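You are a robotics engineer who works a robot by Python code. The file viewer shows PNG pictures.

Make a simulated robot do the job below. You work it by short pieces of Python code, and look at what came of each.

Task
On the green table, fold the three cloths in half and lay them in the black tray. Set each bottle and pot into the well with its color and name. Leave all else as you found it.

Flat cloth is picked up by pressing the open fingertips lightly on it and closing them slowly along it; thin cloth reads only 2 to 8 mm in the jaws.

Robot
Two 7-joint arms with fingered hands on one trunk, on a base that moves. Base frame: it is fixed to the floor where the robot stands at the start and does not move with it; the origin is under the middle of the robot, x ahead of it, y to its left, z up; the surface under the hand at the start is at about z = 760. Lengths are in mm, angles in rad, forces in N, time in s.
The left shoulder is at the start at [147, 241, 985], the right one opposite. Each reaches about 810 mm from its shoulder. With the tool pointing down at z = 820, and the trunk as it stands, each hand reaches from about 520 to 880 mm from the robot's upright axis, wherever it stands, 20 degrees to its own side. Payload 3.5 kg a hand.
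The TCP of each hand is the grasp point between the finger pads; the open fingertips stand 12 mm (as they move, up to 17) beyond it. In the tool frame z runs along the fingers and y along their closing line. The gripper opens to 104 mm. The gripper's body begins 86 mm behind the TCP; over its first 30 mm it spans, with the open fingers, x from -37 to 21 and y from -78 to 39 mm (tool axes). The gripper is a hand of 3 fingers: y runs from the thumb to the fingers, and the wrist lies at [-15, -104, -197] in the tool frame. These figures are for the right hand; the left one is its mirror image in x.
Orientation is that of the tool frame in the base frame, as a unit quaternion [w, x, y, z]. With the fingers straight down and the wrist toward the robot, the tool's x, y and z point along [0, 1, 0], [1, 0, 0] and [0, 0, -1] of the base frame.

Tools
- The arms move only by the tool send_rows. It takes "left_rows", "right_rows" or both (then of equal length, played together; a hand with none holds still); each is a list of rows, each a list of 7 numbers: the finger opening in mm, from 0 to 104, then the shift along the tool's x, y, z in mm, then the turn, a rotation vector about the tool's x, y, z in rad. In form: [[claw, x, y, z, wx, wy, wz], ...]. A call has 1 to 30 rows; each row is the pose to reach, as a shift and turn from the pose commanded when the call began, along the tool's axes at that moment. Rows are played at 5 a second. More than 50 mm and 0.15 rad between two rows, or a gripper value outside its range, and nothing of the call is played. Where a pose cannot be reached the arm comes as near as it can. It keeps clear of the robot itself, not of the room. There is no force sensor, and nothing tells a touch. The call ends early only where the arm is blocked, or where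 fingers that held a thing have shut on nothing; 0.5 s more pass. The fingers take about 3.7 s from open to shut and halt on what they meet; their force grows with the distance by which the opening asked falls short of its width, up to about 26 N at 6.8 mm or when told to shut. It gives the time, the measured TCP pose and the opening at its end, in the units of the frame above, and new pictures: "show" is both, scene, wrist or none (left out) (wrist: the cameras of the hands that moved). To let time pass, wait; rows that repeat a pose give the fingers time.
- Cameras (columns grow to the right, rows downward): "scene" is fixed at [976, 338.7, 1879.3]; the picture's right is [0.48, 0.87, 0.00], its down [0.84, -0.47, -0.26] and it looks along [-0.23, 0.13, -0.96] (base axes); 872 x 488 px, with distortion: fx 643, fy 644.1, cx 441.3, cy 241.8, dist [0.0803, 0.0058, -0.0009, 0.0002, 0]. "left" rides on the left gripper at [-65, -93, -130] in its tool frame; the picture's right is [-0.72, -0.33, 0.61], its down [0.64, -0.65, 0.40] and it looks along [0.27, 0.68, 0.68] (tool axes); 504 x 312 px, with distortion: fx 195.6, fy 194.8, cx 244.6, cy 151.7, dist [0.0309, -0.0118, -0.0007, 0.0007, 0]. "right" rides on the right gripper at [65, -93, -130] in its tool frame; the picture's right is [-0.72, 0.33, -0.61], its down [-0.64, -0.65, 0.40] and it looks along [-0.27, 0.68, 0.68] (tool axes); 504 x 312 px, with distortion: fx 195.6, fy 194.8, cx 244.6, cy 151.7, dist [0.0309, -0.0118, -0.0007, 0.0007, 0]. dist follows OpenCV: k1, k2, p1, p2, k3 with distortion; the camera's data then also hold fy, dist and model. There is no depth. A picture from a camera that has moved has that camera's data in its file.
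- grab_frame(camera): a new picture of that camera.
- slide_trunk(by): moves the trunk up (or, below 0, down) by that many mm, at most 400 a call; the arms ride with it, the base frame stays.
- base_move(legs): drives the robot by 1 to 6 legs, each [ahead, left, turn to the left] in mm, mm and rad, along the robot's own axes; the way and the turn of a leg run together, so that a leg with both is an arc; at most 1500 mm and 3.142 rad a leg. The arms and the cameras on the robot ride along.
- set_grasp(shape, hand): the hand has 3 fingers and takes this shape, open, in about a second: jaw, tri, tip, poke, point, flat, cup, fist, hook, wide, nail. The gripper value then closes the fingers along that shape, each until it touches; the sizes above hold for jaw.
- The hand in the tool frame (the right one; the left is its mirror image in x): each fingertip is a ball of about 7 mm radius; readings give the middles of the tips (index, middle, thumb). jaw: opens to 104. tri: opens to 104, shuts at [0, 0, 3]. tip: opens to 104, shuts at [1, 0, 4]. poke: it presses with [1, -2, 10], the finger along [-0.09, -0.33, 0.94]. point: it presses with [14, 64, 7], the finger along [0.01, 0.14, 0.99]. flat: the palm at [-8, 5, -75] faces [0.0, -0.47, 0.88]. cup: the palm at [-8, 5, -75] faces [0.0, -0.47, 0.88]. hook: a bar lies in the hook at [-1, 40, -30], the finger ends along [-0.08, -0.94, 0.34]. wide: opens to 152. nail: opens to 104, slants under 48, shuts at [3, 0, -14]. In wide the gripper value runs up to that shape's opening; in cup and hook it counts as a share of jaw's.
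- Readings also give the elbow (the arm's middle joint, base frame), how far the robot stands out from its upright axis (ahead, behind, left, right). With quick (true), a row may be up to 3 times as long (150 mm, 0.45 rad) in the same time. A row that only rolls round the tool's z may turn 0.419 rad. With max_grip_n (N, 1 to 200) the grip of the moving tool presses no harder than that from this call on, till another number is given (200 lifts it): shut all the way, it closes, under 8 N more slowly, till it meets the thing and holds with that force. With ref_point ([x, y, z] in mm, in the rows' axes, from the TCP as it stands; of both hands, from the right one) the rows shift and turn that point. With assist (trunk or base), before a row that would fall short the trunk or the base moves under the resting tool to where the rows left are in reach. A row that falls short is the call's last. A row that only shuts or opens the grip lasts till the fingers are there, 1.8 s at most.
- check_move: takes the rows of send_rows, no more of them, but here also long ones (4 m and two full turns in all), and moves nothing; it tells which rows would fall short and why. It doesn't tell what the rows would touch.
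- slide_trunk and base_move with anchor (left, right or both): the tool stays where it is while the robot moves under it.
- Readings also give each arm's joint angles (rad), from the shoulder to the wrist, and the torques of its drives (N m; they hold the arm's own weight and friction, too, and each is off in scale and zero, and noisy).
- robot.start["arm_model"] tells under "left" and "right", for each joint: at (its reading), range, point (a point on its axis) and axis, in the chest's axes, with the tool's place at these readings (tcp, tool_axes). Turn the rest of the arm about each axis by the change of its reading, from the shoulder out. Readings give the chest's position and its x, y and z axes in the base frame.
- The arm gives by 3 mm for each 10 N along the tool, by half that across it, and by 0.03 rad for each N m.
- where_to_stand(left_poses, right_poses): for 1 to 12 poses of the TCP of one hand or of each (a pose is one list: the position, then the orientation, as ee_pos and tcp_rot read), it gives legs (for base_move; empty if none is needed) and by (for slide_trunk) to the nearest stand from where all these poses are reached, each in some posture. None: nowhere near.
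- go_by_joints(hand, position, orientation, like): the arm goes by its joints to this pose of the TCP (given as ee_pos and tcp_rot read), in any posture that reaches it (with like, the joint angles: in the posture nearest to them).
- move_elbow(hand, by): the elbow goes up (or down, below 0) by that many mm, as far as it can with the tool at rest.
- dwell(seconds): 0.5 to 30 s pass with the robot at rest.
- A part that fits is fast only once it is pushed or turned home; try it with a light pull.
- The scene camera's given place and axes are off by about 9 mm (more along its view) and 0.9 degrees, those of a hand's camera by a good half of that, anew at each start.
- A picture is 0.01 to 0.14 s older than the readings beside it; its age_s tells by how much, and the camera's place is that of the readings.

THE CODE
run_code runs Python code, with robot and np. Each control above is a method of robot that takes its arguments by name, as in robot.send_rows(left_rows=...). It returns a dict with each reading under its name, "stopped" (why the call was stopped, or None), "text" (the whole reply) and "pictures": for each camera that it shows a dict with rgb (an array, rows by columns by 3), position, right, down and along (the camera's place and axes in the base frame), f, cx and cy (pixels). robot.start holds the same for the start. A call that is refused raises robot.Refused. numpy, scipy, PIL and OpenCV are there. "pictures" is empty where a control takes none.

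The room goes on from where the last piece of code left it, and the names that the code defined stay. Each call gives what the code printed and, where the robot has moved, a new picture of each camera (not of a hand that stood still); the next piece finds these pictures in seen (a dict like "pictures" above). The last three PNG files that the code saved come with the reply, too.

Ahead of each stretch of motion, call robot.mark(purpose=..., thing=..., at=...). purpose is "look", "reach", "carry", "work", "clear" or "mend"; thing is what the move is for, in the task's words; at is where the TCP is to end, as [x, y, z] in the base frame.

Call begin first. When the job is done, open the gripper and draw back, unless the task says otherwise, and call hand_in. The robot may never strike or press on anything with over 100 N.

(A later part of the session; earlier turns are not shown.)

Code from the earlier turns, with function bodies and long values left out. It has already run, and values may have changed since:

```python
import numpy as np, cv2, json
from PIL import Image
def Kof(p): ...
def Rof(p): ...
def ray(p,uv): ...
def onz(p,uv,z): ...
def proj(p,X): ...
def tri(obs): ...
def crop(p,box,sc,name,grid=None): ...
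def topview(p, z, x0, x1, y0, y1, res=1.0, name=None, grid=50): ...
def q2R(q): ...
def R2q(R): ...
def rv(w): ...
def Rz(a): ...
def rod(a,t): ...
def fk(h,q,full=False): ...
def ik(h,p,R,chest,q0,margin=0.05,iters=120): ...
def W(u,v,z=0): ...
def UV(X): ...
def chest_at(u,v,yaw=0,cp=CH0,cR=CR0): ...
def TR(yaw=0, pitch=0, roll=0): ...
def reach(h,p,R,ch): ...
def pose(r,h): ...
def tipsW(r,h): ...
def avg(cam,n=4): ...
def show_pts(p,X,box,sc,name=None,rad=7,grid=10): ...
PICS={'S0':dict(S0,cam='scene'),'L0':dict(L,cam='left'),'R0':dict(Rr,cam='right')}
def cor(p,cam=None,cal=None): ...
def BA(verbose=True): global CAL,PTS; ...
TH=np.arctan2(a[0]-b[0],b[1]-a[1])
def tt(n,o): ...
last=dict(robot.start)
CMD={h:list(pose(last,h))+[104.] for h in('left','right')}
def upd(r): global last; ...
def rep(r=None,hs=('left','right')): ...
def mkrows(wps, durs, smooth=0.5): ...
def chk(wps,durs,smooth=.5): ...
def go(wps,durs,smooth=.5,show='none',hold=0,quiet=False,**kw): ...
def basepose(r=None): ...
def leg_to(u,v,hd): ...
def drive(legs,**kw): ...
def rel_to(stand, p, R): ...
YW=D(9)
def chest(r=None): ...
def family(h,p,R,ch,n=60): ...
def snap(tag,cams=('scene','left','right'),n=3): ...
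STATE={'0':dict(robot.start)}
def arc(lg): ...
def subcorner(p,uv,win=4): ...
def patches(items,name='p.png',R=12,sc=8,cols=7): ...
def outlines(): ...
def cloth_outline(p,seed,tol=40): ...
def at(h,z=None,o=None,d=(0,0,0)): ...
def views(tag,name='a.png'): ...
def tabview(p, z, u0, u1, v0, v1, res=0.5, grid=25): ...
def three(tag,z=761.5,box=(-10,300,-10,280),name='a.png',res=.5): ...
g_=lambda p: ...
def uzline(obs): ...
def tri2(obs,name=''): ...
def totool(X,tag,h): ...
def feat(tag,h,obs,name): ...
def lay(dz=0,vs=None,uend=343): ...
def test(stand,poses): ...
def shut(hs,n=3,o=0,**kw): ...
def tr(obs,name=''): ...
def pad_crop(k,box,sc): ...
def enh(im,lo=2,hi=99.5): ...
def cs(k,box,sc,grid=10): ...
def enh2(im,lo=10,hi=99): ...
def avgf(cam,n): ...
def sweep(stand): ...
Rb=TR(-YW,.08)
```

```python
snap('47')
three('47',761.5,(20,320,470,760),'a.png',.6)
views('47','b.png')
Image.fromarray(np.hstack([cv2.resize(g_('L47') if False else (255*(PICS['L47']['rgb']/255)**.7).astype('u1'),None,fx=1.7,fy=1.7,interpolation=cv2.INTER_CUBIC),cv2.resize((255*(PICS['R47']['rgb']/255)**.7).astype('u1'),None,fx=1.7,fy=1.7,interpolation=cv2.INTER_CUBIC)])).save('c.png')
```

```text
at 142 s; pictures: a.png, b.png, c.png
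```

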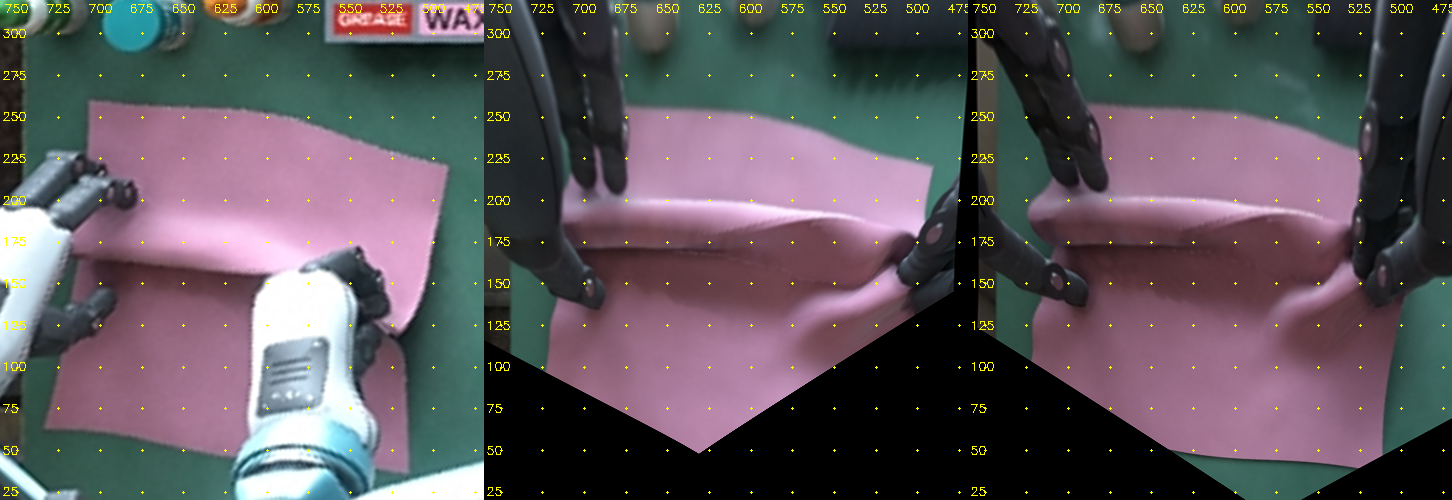

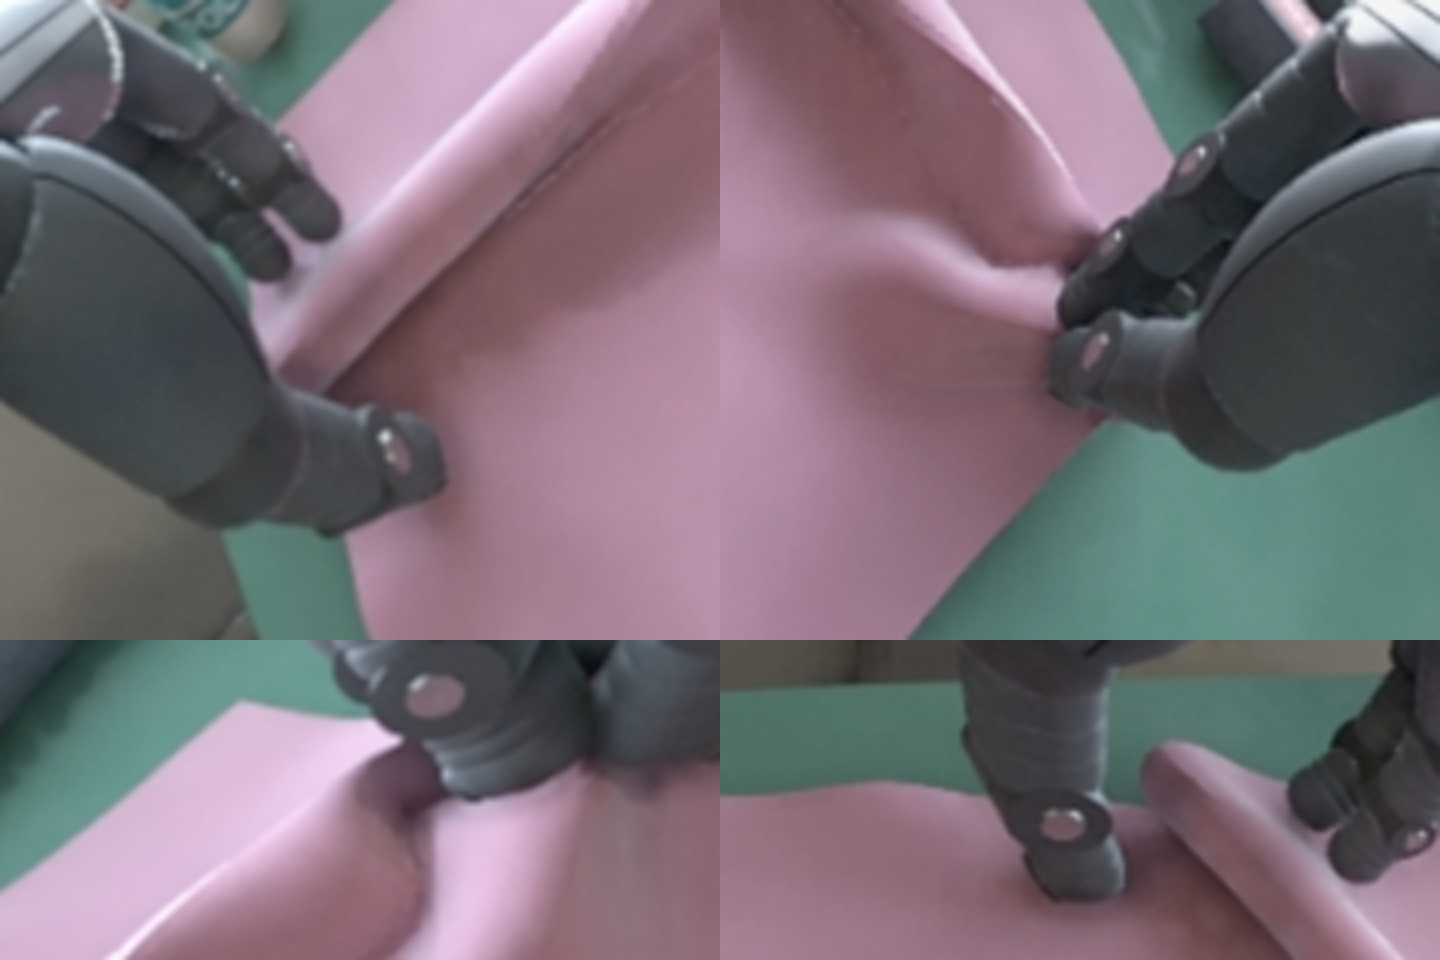

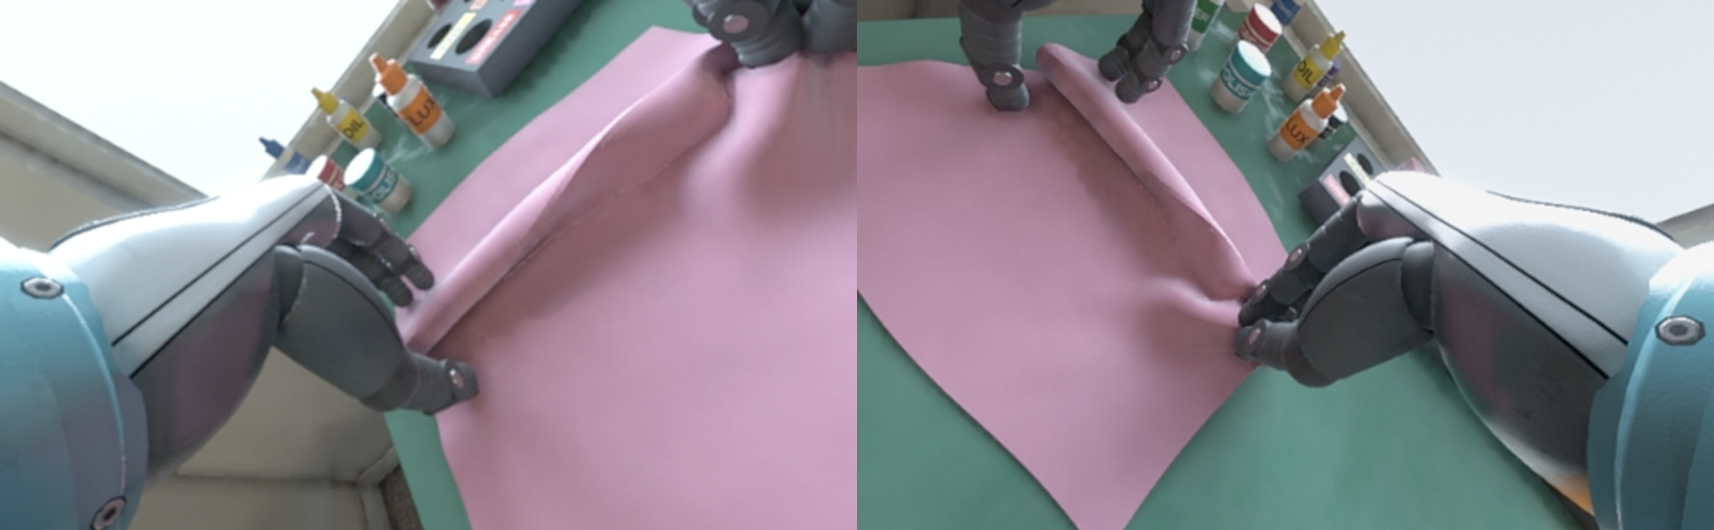

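```python
robot.mark(purpose='work',thing='pink cloth',at=at('left',d=(-26,0,0))[0].tolist())
r=go({'left':[at('left',z=773.3,d=(-26,0,0))]},[1.4])
print(UV(tipsW(r,'left')).round(1) if True else '')
snap('48')
three('48',761.5,(20,320,470,760),'a.png',.6)
views('48','b.png')
```

```text
t 144.6 stopped None chest [264.2, 405.2, 993.4] base [173.4, 316.0, 0.768]
left uvz [153.5 688.3 773.4] err [ 0.5 -0.7  0.1] rot [-0.001  0.002 -0.004] w 33.5 tips [[-5.9, 22.3, 3.8], [11.1, 23.0, 4.1], [0.1, -22.6, 2.2]] elbow [-241.  729.  937.] q [1.738, 0.236, -1.241, 0.974, 1.271, -0.963, -0.031] tq [15.94, 1.15, 3.24, 1.59, 0.15, 0.05, 0.03]
[[174.9 679.  771.4]
 [178.2 695.7 771.2]
 [131.4 691.8 769.4]]
at 145 s; pictures: scene, left, a.png, b.png
```

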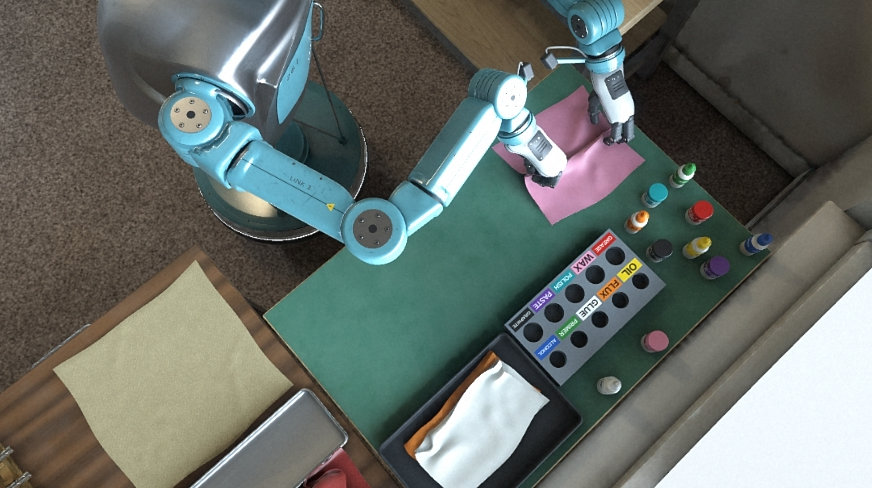

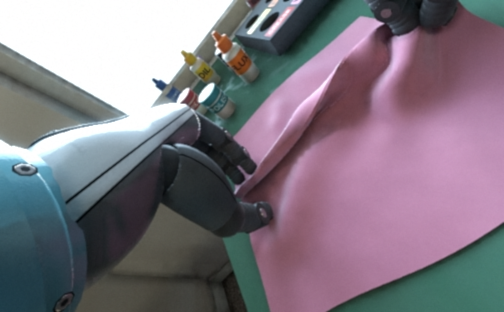

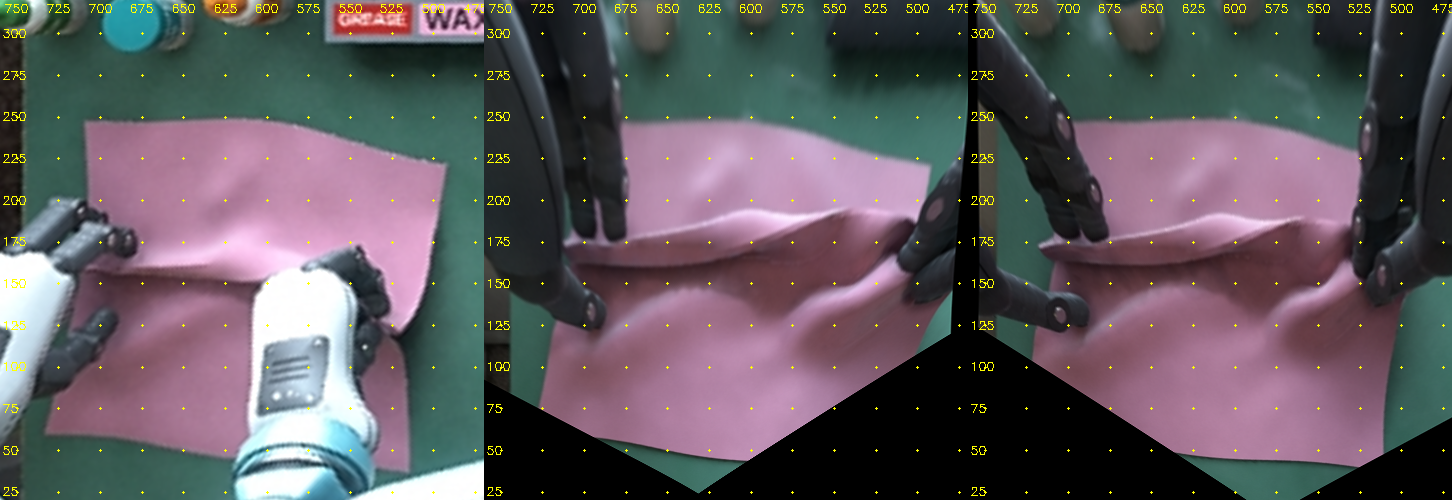

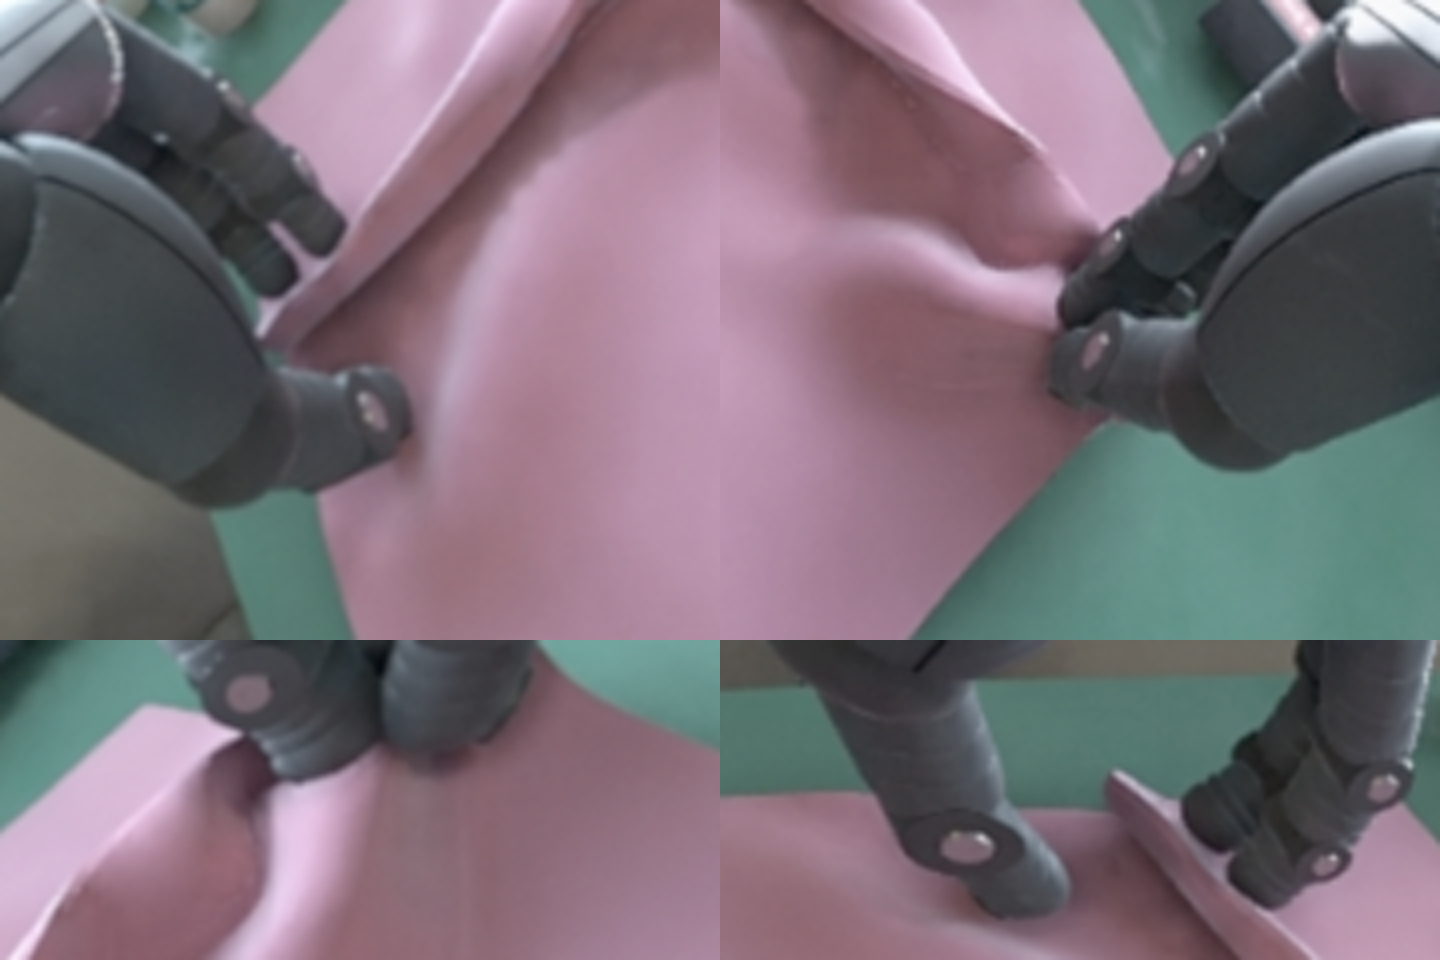

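```python
b,a=basepose();st=(UV(b)[0],UV(b)[1],a-TH)
test(st,[('left',W(u,689,776),TR(-YW,p)) for u,p in [(174,.15),(153,.08),(122,.15),(122,.02),(130,.02)]])
print(sorted(STATE.keys(),key=lambda s:(len(s),s)))
for k in sorted(STATE.keys(),key=lambda s:(len(s),s))[-14:]:
    s=STATE[k]
    try: print(k,UV(pose(s,'left')[0]).round(1),s['left_opening'] if 'left_opening' in s else '',UV(np.array(s['left_elbow'])).round())
    except Exception as e: print(k,e)
print([k for k in last.keys()])
```

```text
(np.float64(-464.2874699733559), np.float64(253.18588978131797)) 32
   l 0 el[-234, 726, 943] j2 0.22 j4 0.91 j6 -0.85
   l 0 el[-242, 735, 945] j2 0.26 j4 0.99 j6 -0.94
   l 0 el[-282, 772, 939] j2 0.44 j4 1.29 j6 -0.86
   l 0 el[-260, 753, 947] j2 0.34 j4 1.15 j6 -1.02
   l 0 el[-252, 747, 947] j2 0.31 j4 1.09 j6 -1.01
['0', '1', '2', '3', '4', '5', '6', '7', '8', '9', '10', '11', '12', '13', '14', '15', '16', '17', '18', '19', '20', '21', '22', '23', '24', '25', '26', '27', '28', '29', '30', '31', '32', '33', '34', '35', '36', '37', '38', '39', '40', '41', '42', '43', '44', '45', '46', '47', '48']
35 [117.9 317.5 794.9]  [ 41. 625. 945.]
36 [111.1 313.5 775.4]  [ 40. 622. 931.]
37 [215.  297.6 923.6]  [  53.  601. 1011.]
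38 [464.9 237.3 903.2]  [ 69. 456. 989.]
39 [347.5 236.8 782.9]  [ 68. 515. 940.]
40 [321.8 236.3 833.3]  [ 70. 520. 968.]
41 [136.  630.9 833.5]  [-231.  723.  968.]
42 [144.2 702.2 772.1]  [-236.  724.  944.]
43 [144.6 702.5 772.7]  [-235.  723.  945.]
44 [143.8 701.8 772.9]  [-235.  723.  945.]
45 [144.  702.7 793.4]  [-233.  722.  956.]
46 [177.6 688.5 775. ]  [-215.  697.  948.]
47 [177.6 688.5 775. ]  [-215.  697.  948.]
48 [153.5 688.3 773.4]  [-241.  729.  937.]
['stopped', 'text', 'time_s', 'left_ee_pos', 'left_tcp_rot', 'left_width', 'left_shape', 'left_fingertips', 'left_joint angles', 'left_joint torques', 'left_elbow', 'right_ee_pos', 'right_tcp_rot', 'right_width', 'right_shape', 'right_fingertips', 'right_joint angles', 'right_joint torques', 'right_elbow', 'trunk travel left (down, up)', 'robot x, y, heading', 'stands out', 'chest position', 'chest axes', 'pictures', 'arm_model', "left joints allow a turn about the tool's z of", "right joints allow a turn about the tool's z of", 'stopped in row 3 (right hand)', 'stopped in row 3 (left hand)']
at 145 s; pictures: none, as the robot has not moved
```

```python
for k in map(str,range(41,49)):
    s=STATE[k];p,R=pose(s,'left')
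    print(k,s['time_s'],UV(p).round(1),'pitch',round(float((Rz(TH).T@R[:,2])[0]),3),s['left_width'],np.round(s['left_fingertips'],1).tolist(),'| R',UV(pose(s,'right')[0]).round(1),s['right_width'])
ims=[]
for k in ['41','42','43','44','45','46']:
    ims.append(np.vstack([tabview(cor(PICS[c+k]),761.5,0,300,470,760,1.0) for c in 'SLR']))
Image.fromarray(np.hstack(ims)).save('a.png')
```

```text
41 128.9 [136.  630.9 833.5] pitch 0.139 16.9 [[-5.8, 16.4, 3.8], [11.2, 15.9, 4.1], [0.9, -16.4, 2.5]] | R [230.2 488.2 833.6] 18.7
42 132.6 [144.2 702.2 772.1] pitch 0.008 58.2 [[-5.8, 36.7, 3.9], [10.8, 37.5, 4.0], [0.2, -36.7, 2.8]] | R [140.3 527.3 772. ] 59.0
43 134.0 [144.6 702.5 772.7] pitch 0.002 42.9 [[-5.2, 22.6, 3.9], [11.0, 35.7, 3.6], [0.1, -28.3, 3.1]] | R [140.8 528.  772.1] 48.9
44 136.2 [143.8 701.8 772.9] pitch -0.001 18.5 [[-5.7, 19.9, 3.9], [11.0, 37.1, 4.4], [0.7, -5.1, 4.3]] | R [140.1 528.3 773.4] 4.2
45 138.2 [144.  702.7 793.4] pitch -0.007 39.3 [[-6.3, 27.8, 3.7], [10.9, 27.0, 4.2], [1.0, -28.1, 2.7]] | R [140.  527.6 798. ] 0.0
46 142.1 [177.6 688.5 775. ] pitch 0.072 46.3 [[-5.2, 28.0, 3.8], [10.9, 28.9, 3.9], [-0.8, -35.2, 2.5]] | R [139.6 527.4 798.3] 0.0
47 142.1 [177.6 688.5 775. ] pitch 0.072 46.3 [[-5.2, 28.0, 3.8], [10.9, 28.9, 3.9], [-0.8, -35.2, 2.5]] | R [139.6 527.4 798.3] 0.0
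48 144.6 [153.5 688.3 773.4] pitch 0.08 33.5 [[-5.9, 22.3, 3.8], [11.1, 23.0, 4.1], [0.1, -22.6, 2.2]] | R [140.1 527.4 797.9] 0.0
at 145 s; pictures: a.png
```

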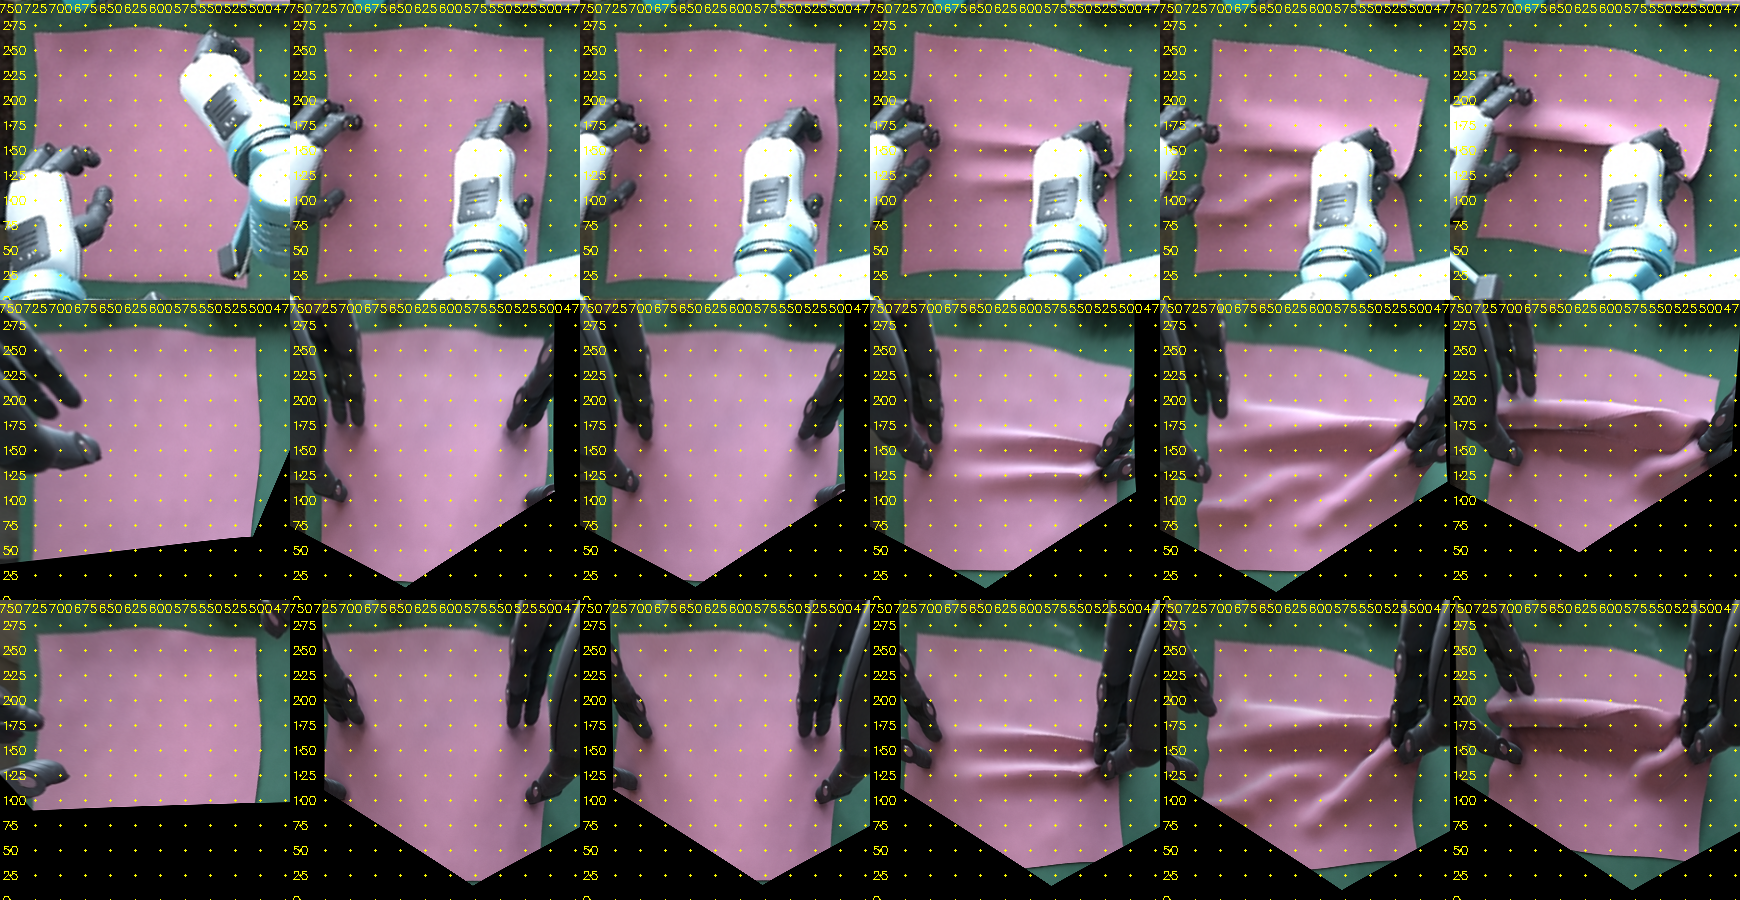

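```python
robot.mark(purpose='mend',thing='pink cloth',at=W(151,689,773).tolist())
CMD['left'][2]=34
r=go({'left':[(W(152,689,773.6),TR(-YW,.06),52),(W(151,689,773.0),TR(-YW,.03),70),(W(151,689,772.8),TR(-YW,.02),84)]},[.8,.8,.8],hold=2)
print(UV(tipsW(r,'left')).round(1))
snap('49')
three('49',761.5,(0,320,470,760),'a.png',.6)
views('49','b.png')
```

```text
t 148.5 stopped None chest [264.0, 405.2, 993.5] base [173.4, 316.0, 0.768]
left uvz [151.1 688.4 771.9] err [ 0.1 -0.6 -0.9] rot [-0.003 -0.001 -0.005] w 83.2 tips [[-6.1, 49.8, 4.1], [10.3, 49.5, 3.6], [0.0, -51.9, 2.7]] elbow [-233.  720.  943.] q [1.759, 0.195, -1.244, 0.902, 1.292, -1.019, -0.061] tq [17.12, 0.59, 3.57, 1.18, 0.09, 0.72, -0.05]
[[199.4 674.8 768.9]
 [201.6 691.  769.4]
 [ 99.8 696.3 768. ]]
at 149 s; pictures: scene, left, a.png, b.png
```

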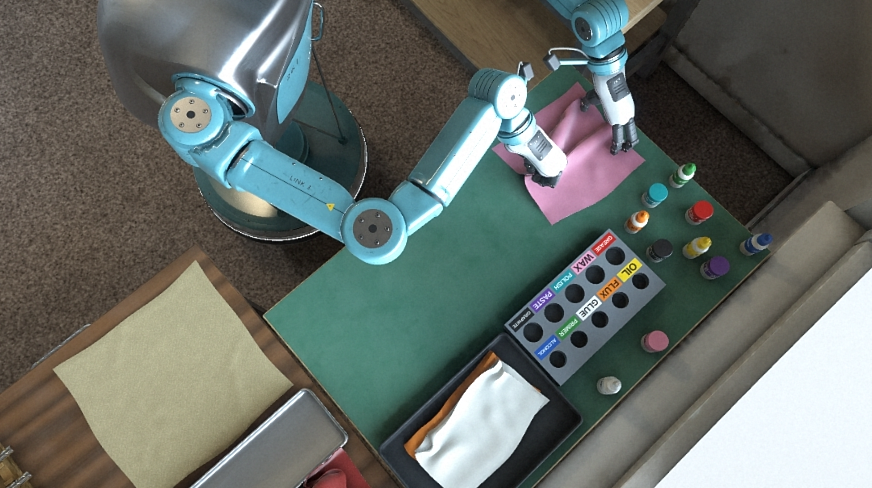

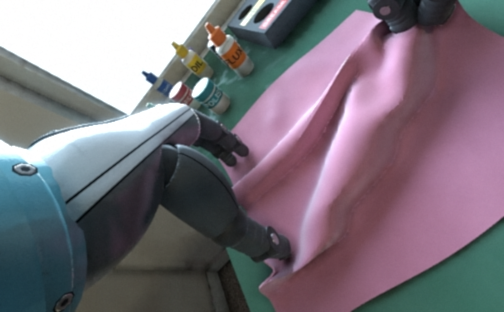

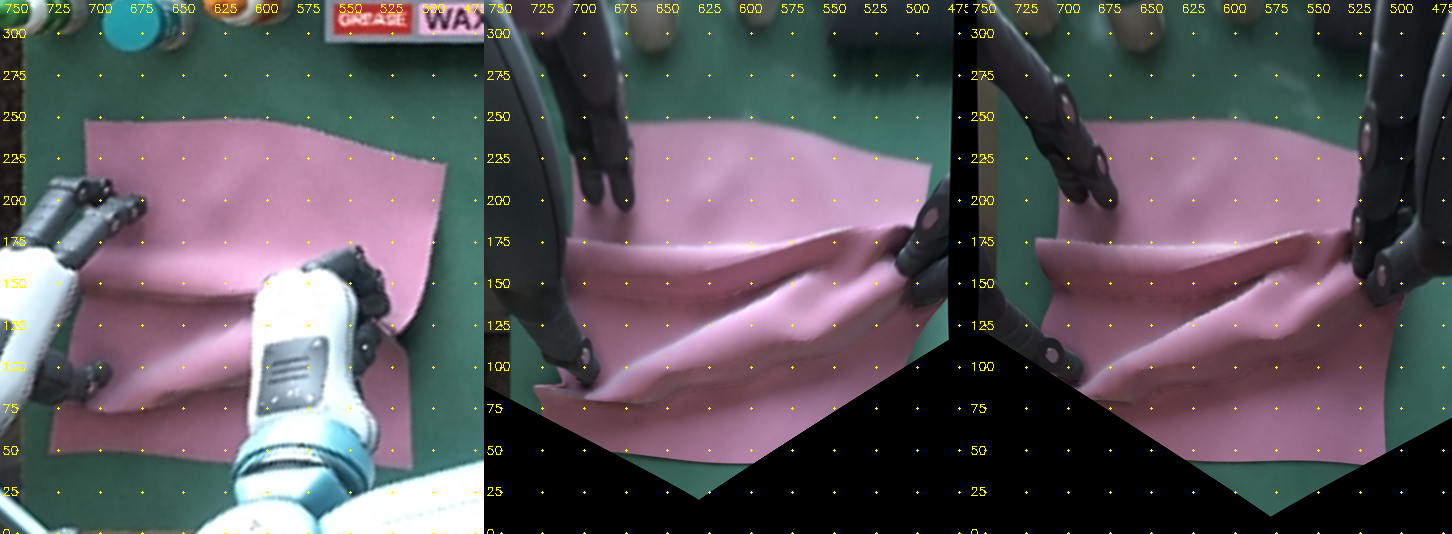

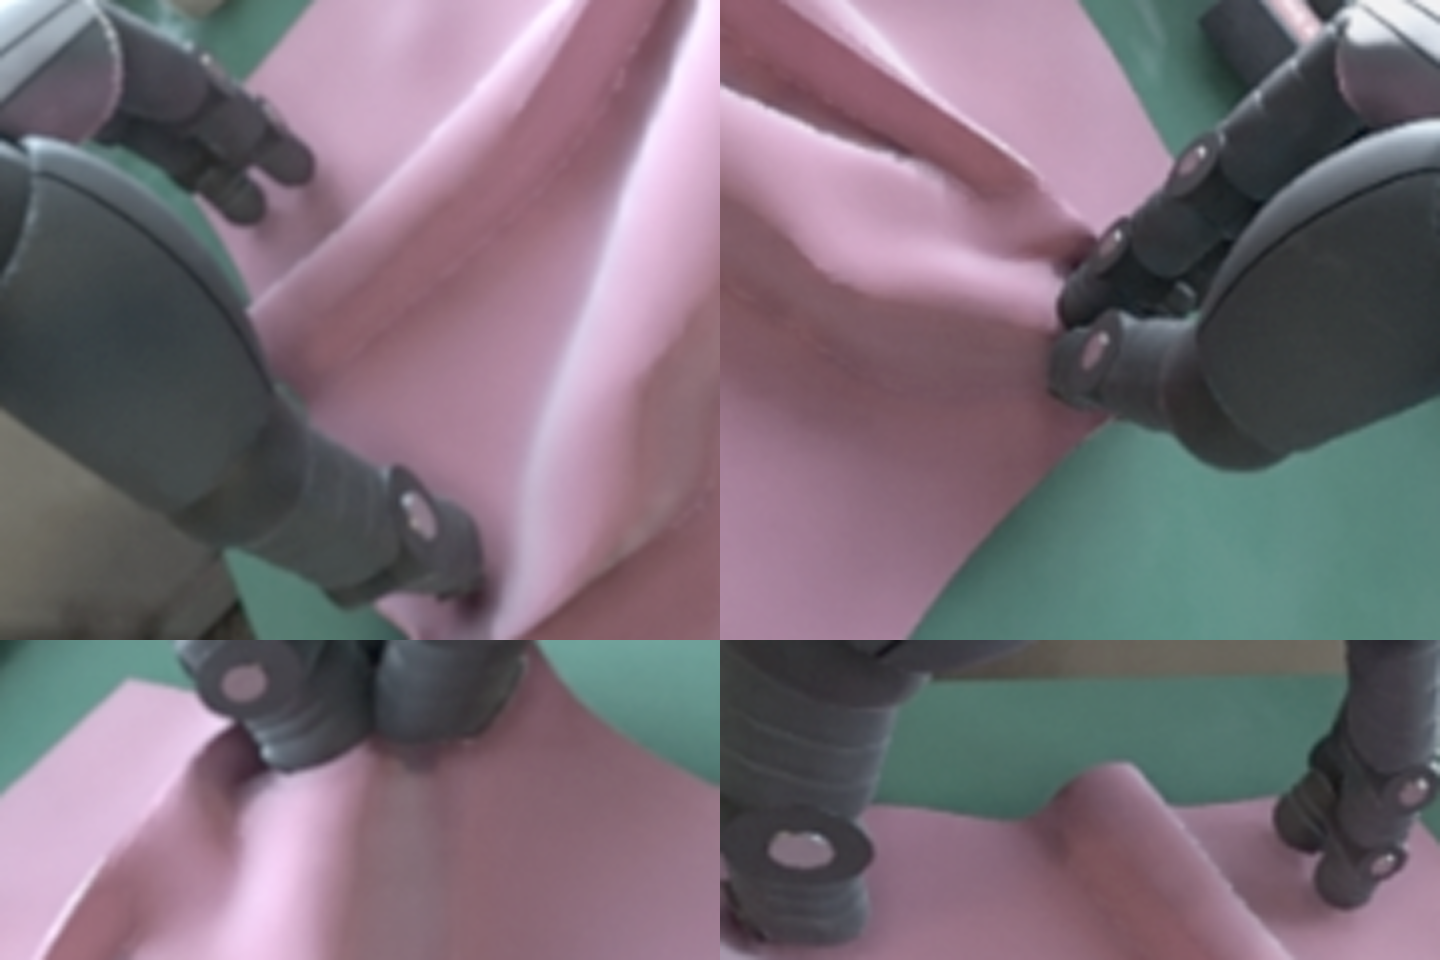

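```python
robot.mark(purpose='reach',thing='pink cloth',at=W(133,689,793).tolist())
r=go({'left':[(W(151,689,788),TR(-YW,.02),82),(W(143,689,796),TR(-YW,.02),56),(W(134,689,794),TR(-YW,.02),33)]},[.4,.9,.9],hold=1)
print(UV(tipsW(r,'left')).round(1))
snap('50')
three('50',761.5,(0,320,470,760),'a.png',.6)
views('50','b.png')
for c in 'SLR':print(c,UV(cor(PICS[c+'50'])['position']).round())
```

```text
t 152.0 stopped None chest [264.2, 405.4, 993.4] base [173.4, 316.0, 0.768]
left uvz [133.9 688.3 792.4] err [-0.1 -0.7 -1.6] rot [-0.005 -0.001 -0.005] w 33.8 tips [[-5.7, 23.5, 4.1], [11.2, 23.4, 4.4], [-0.4, -23.8, 2.6]] elbow [-248.  740.  947.] q [1.77, 0.276, -1.234, 1.058, 1.274, -1.072, 0.019] tq [17.81, -0.38, 4.43, 1.04, 0.18, 0.62, 0.04]
[[156.3 679.1 788.9]
 [158.8 695.8 788.6]
 [110.3 691.5 789.2]]
S [ 331.  110. 1885.]
L [ 24. 641. 926.]
R [ 37. 575. 931.]
at 152 s; pictures: scene, left, a.png, b.png
```

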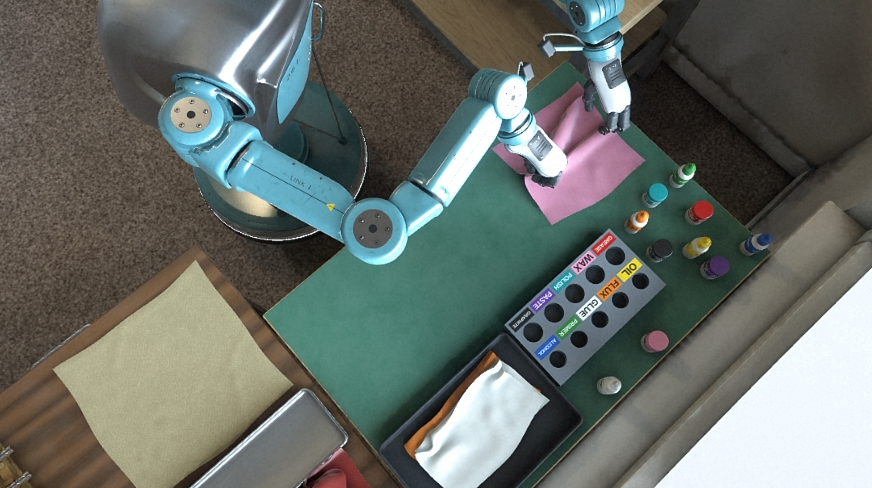

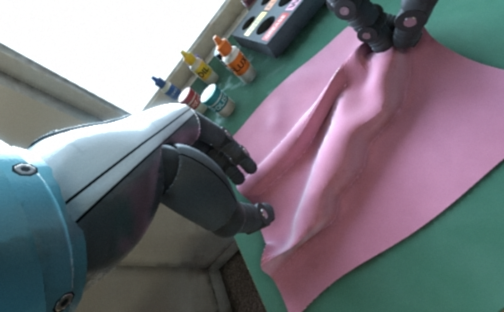

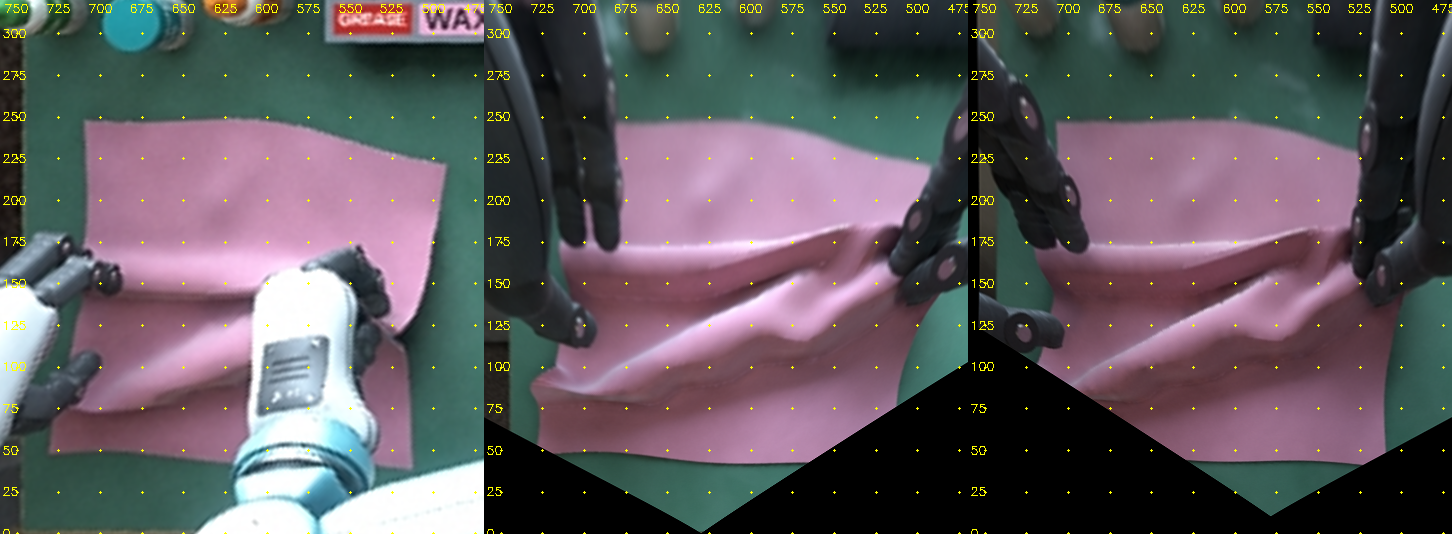

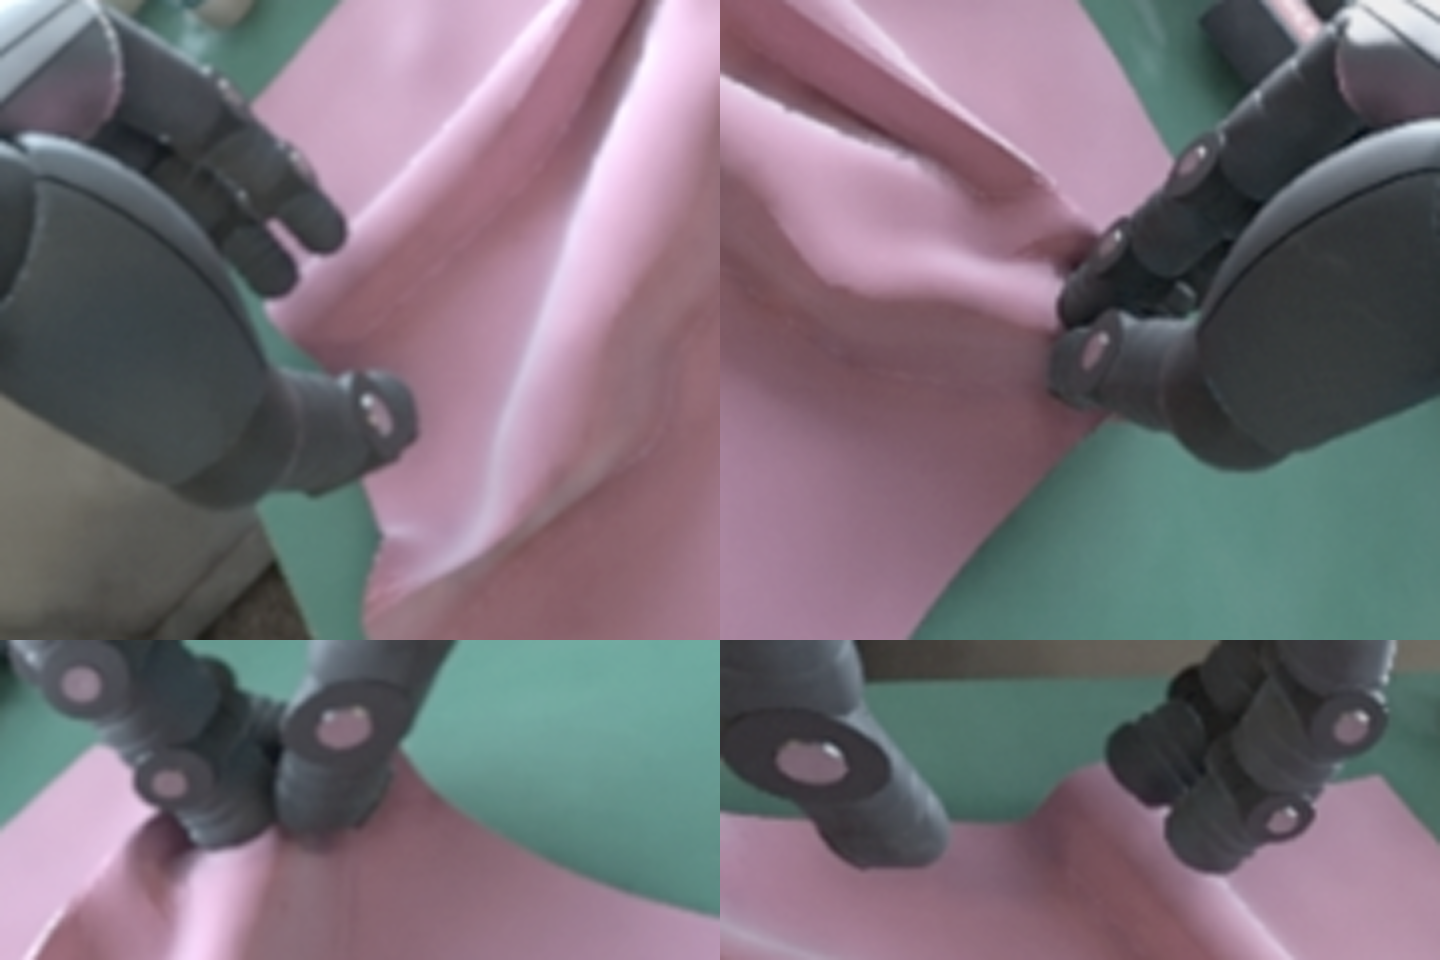

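```python
robot.mark(purpose='reach',thing='pink cloth',at=W(134.5,689,772).tolist())
r=go({'left':[(W(134.5,689,778),TR(-YW,.028,.03),33),(W(134.5,689,771.8),TR(-YW,.028,.03),33)]},[.5,.6])
print(UV(tipsW(r,'left')).round(1))
snap('51')
three('51',761.5,(0,320,470,760),'a.png',.6)
views('51','b.png')
```

```text
t 154.0 stopped None chest [263.8, 404.9, 993.8] base [173.4, 316.0, 0.768]
left uvz [134.4 688.5 773.3] err [-0.1 -0.5  1.5] rot [-0.007  0.    -0.004] w 32.0 tips [[-5.9, 23.0, 3.5], [11.1, 23.6, 3.4], [-0.4, -23.8, 2.6]] elbow [-251.  741.  941.] q [1.754, 0.286, -1.288, 1.08, 1.25, -1.011, 0.045] tq [14.36, -0.42, 2.58, 0.79, -0.04, 0.21, 0.06]
[[156.4 679.2 770.4]
 [159.5 695.9 771.1]
 [110.9 691.8 769.9]]
at 154 s; pictures: scene, left, a.png, b.png
```

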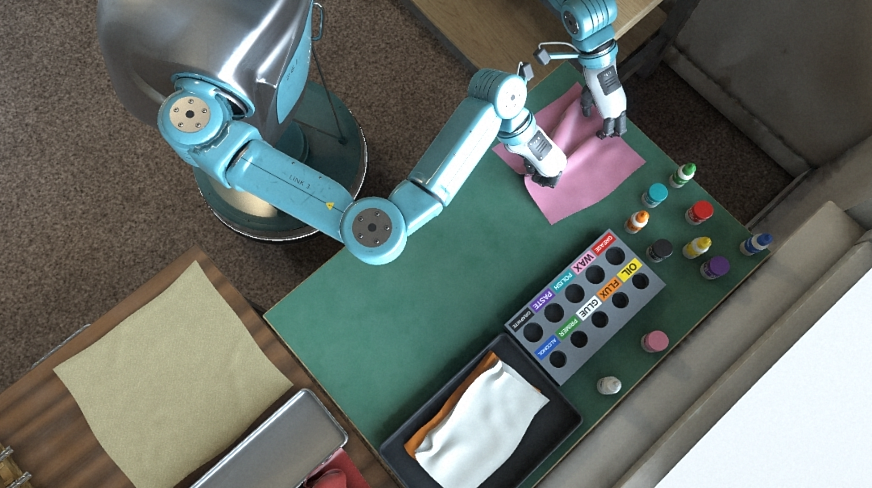

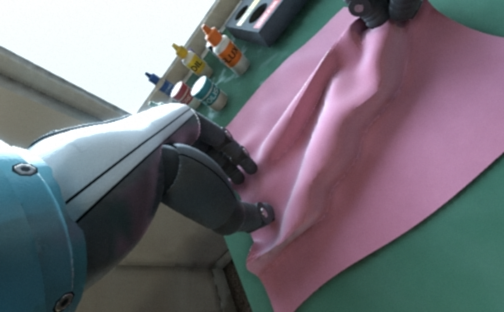

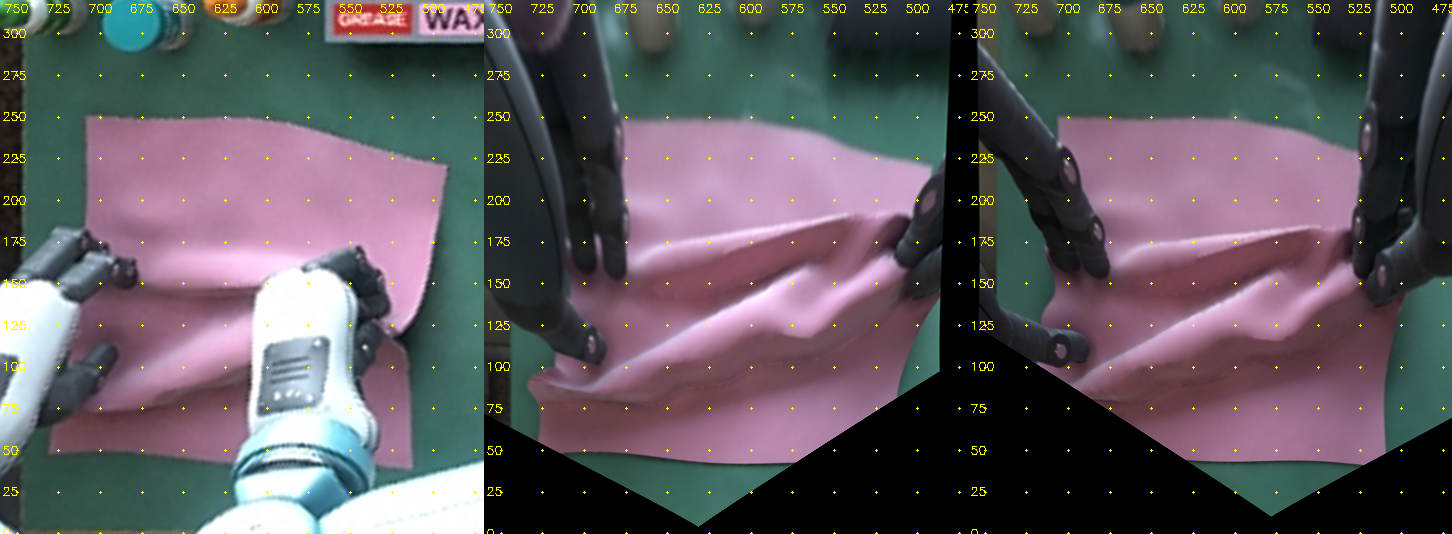

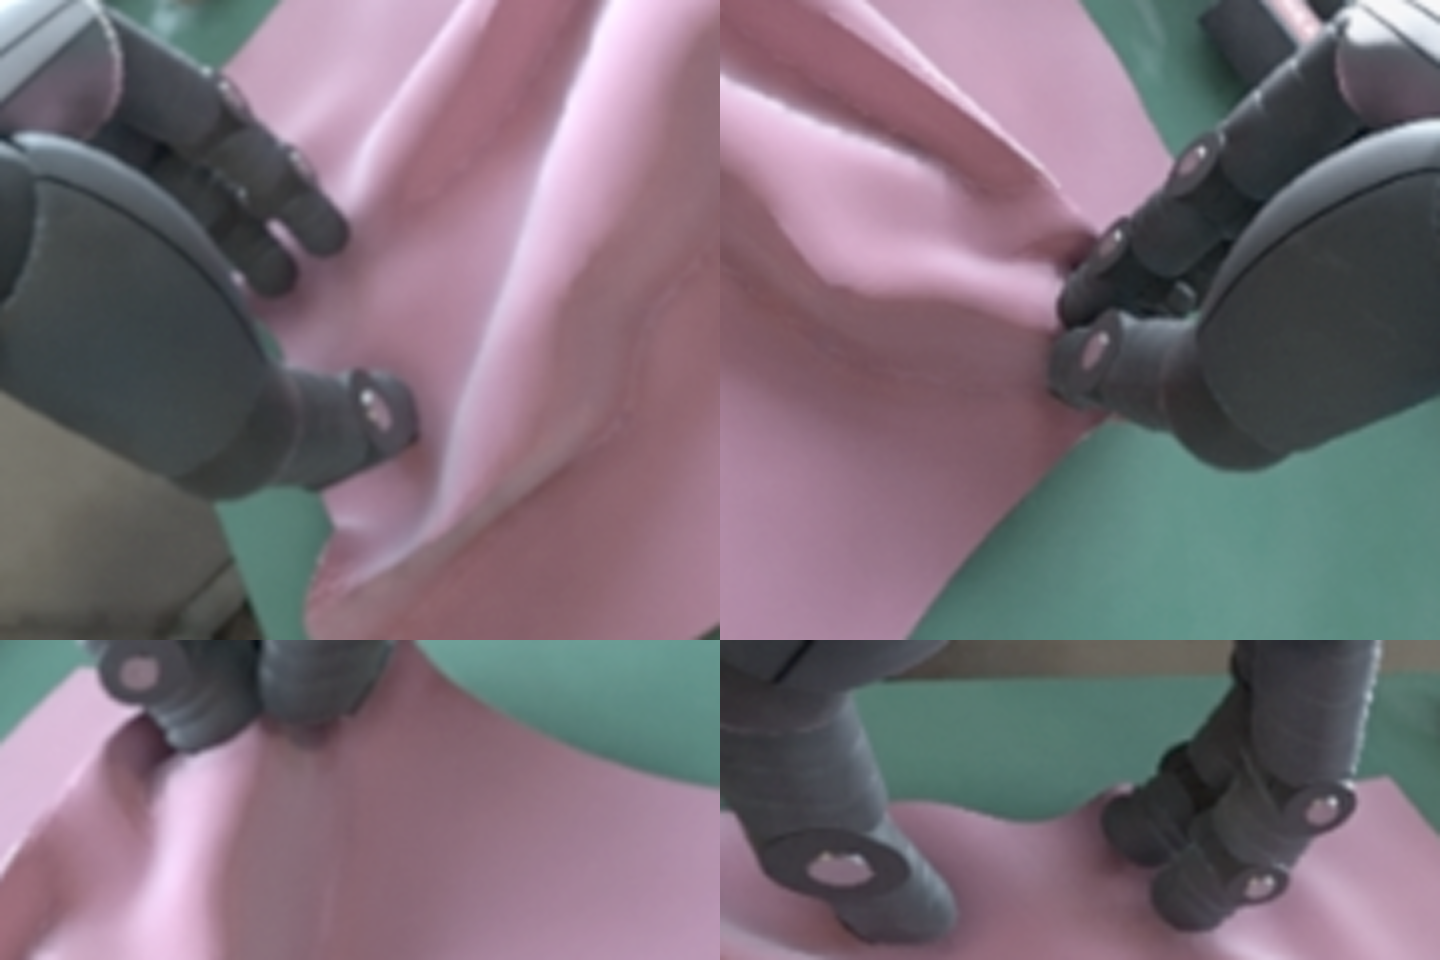

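```python
r=go({'left':[(W(134.5,689,770.3),TR(-YW,.016,.012),33)]},[.3],smooth=.3)
print(UV(tipsW(r,'left')).round(1))
T=UV(tipsW(r,'left'))[:,2]
if T.max()<769.9 and T.min()>767.3:
    r=shut(['left'],n=4)
    print(UV(tipsW(r,'left')).round(1))
snap('52')
three('52',761.5,(0,320,470,760),'a.png',.6)
views('52','b.png')
```

```text
t 155.1 stopped None chest [263.8, 404.9, 993.8] base [173.4, 316.0, 0.768]
left uvz [134.9 687.6 772.6] err [ 0.4 -1.4  2.3] rot [-0.003  0.    -0.004] w 33.5 tips [[-5.9, 23.0, 3.5], [11.1, 23.6, 3.4], [0.2, -25.3, 2.6]] elbow [-248.  738.  942.] q [1.758, 0.269, -1.281, 1.044, 1.274, -1.025, 0.023] tq [13.38, 0.52, 2.46, 0.87, 0.05, 0.08, 0.04]
[[156.9 678.3 769.5]
 [160.  695.1 769.8]
 [110.  691.7 769.5]]
t 158.0 stopped None chest [263.8, 405.0, 993.8] base [173.5, 316.0, 0.768]
left uvz [134.9 688.3 772. ] err [ 0.4 -0.7  1.7] rot [-0.008  0.    -0.004] w 0.0 tips [[-5.2, -1.9, 3.3], [10.6, -3.3, 1.9], [-0.5, -15.1, 1.8]] elbow [-249.  738.  941.] q [1.754, 0.274, -1.281, 1.049, 1.272, -1.019, 0.023] tq [14.06, -0.78, 2.45, 0.6, 0.21, -0.17, 0.0]
[[132.3 683.4 768.6]
 [133.3 699.3 770.1]
 [119.9 690.1 769.8]]
at 158 s; pictures: scene, left, a.png, b.png
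```

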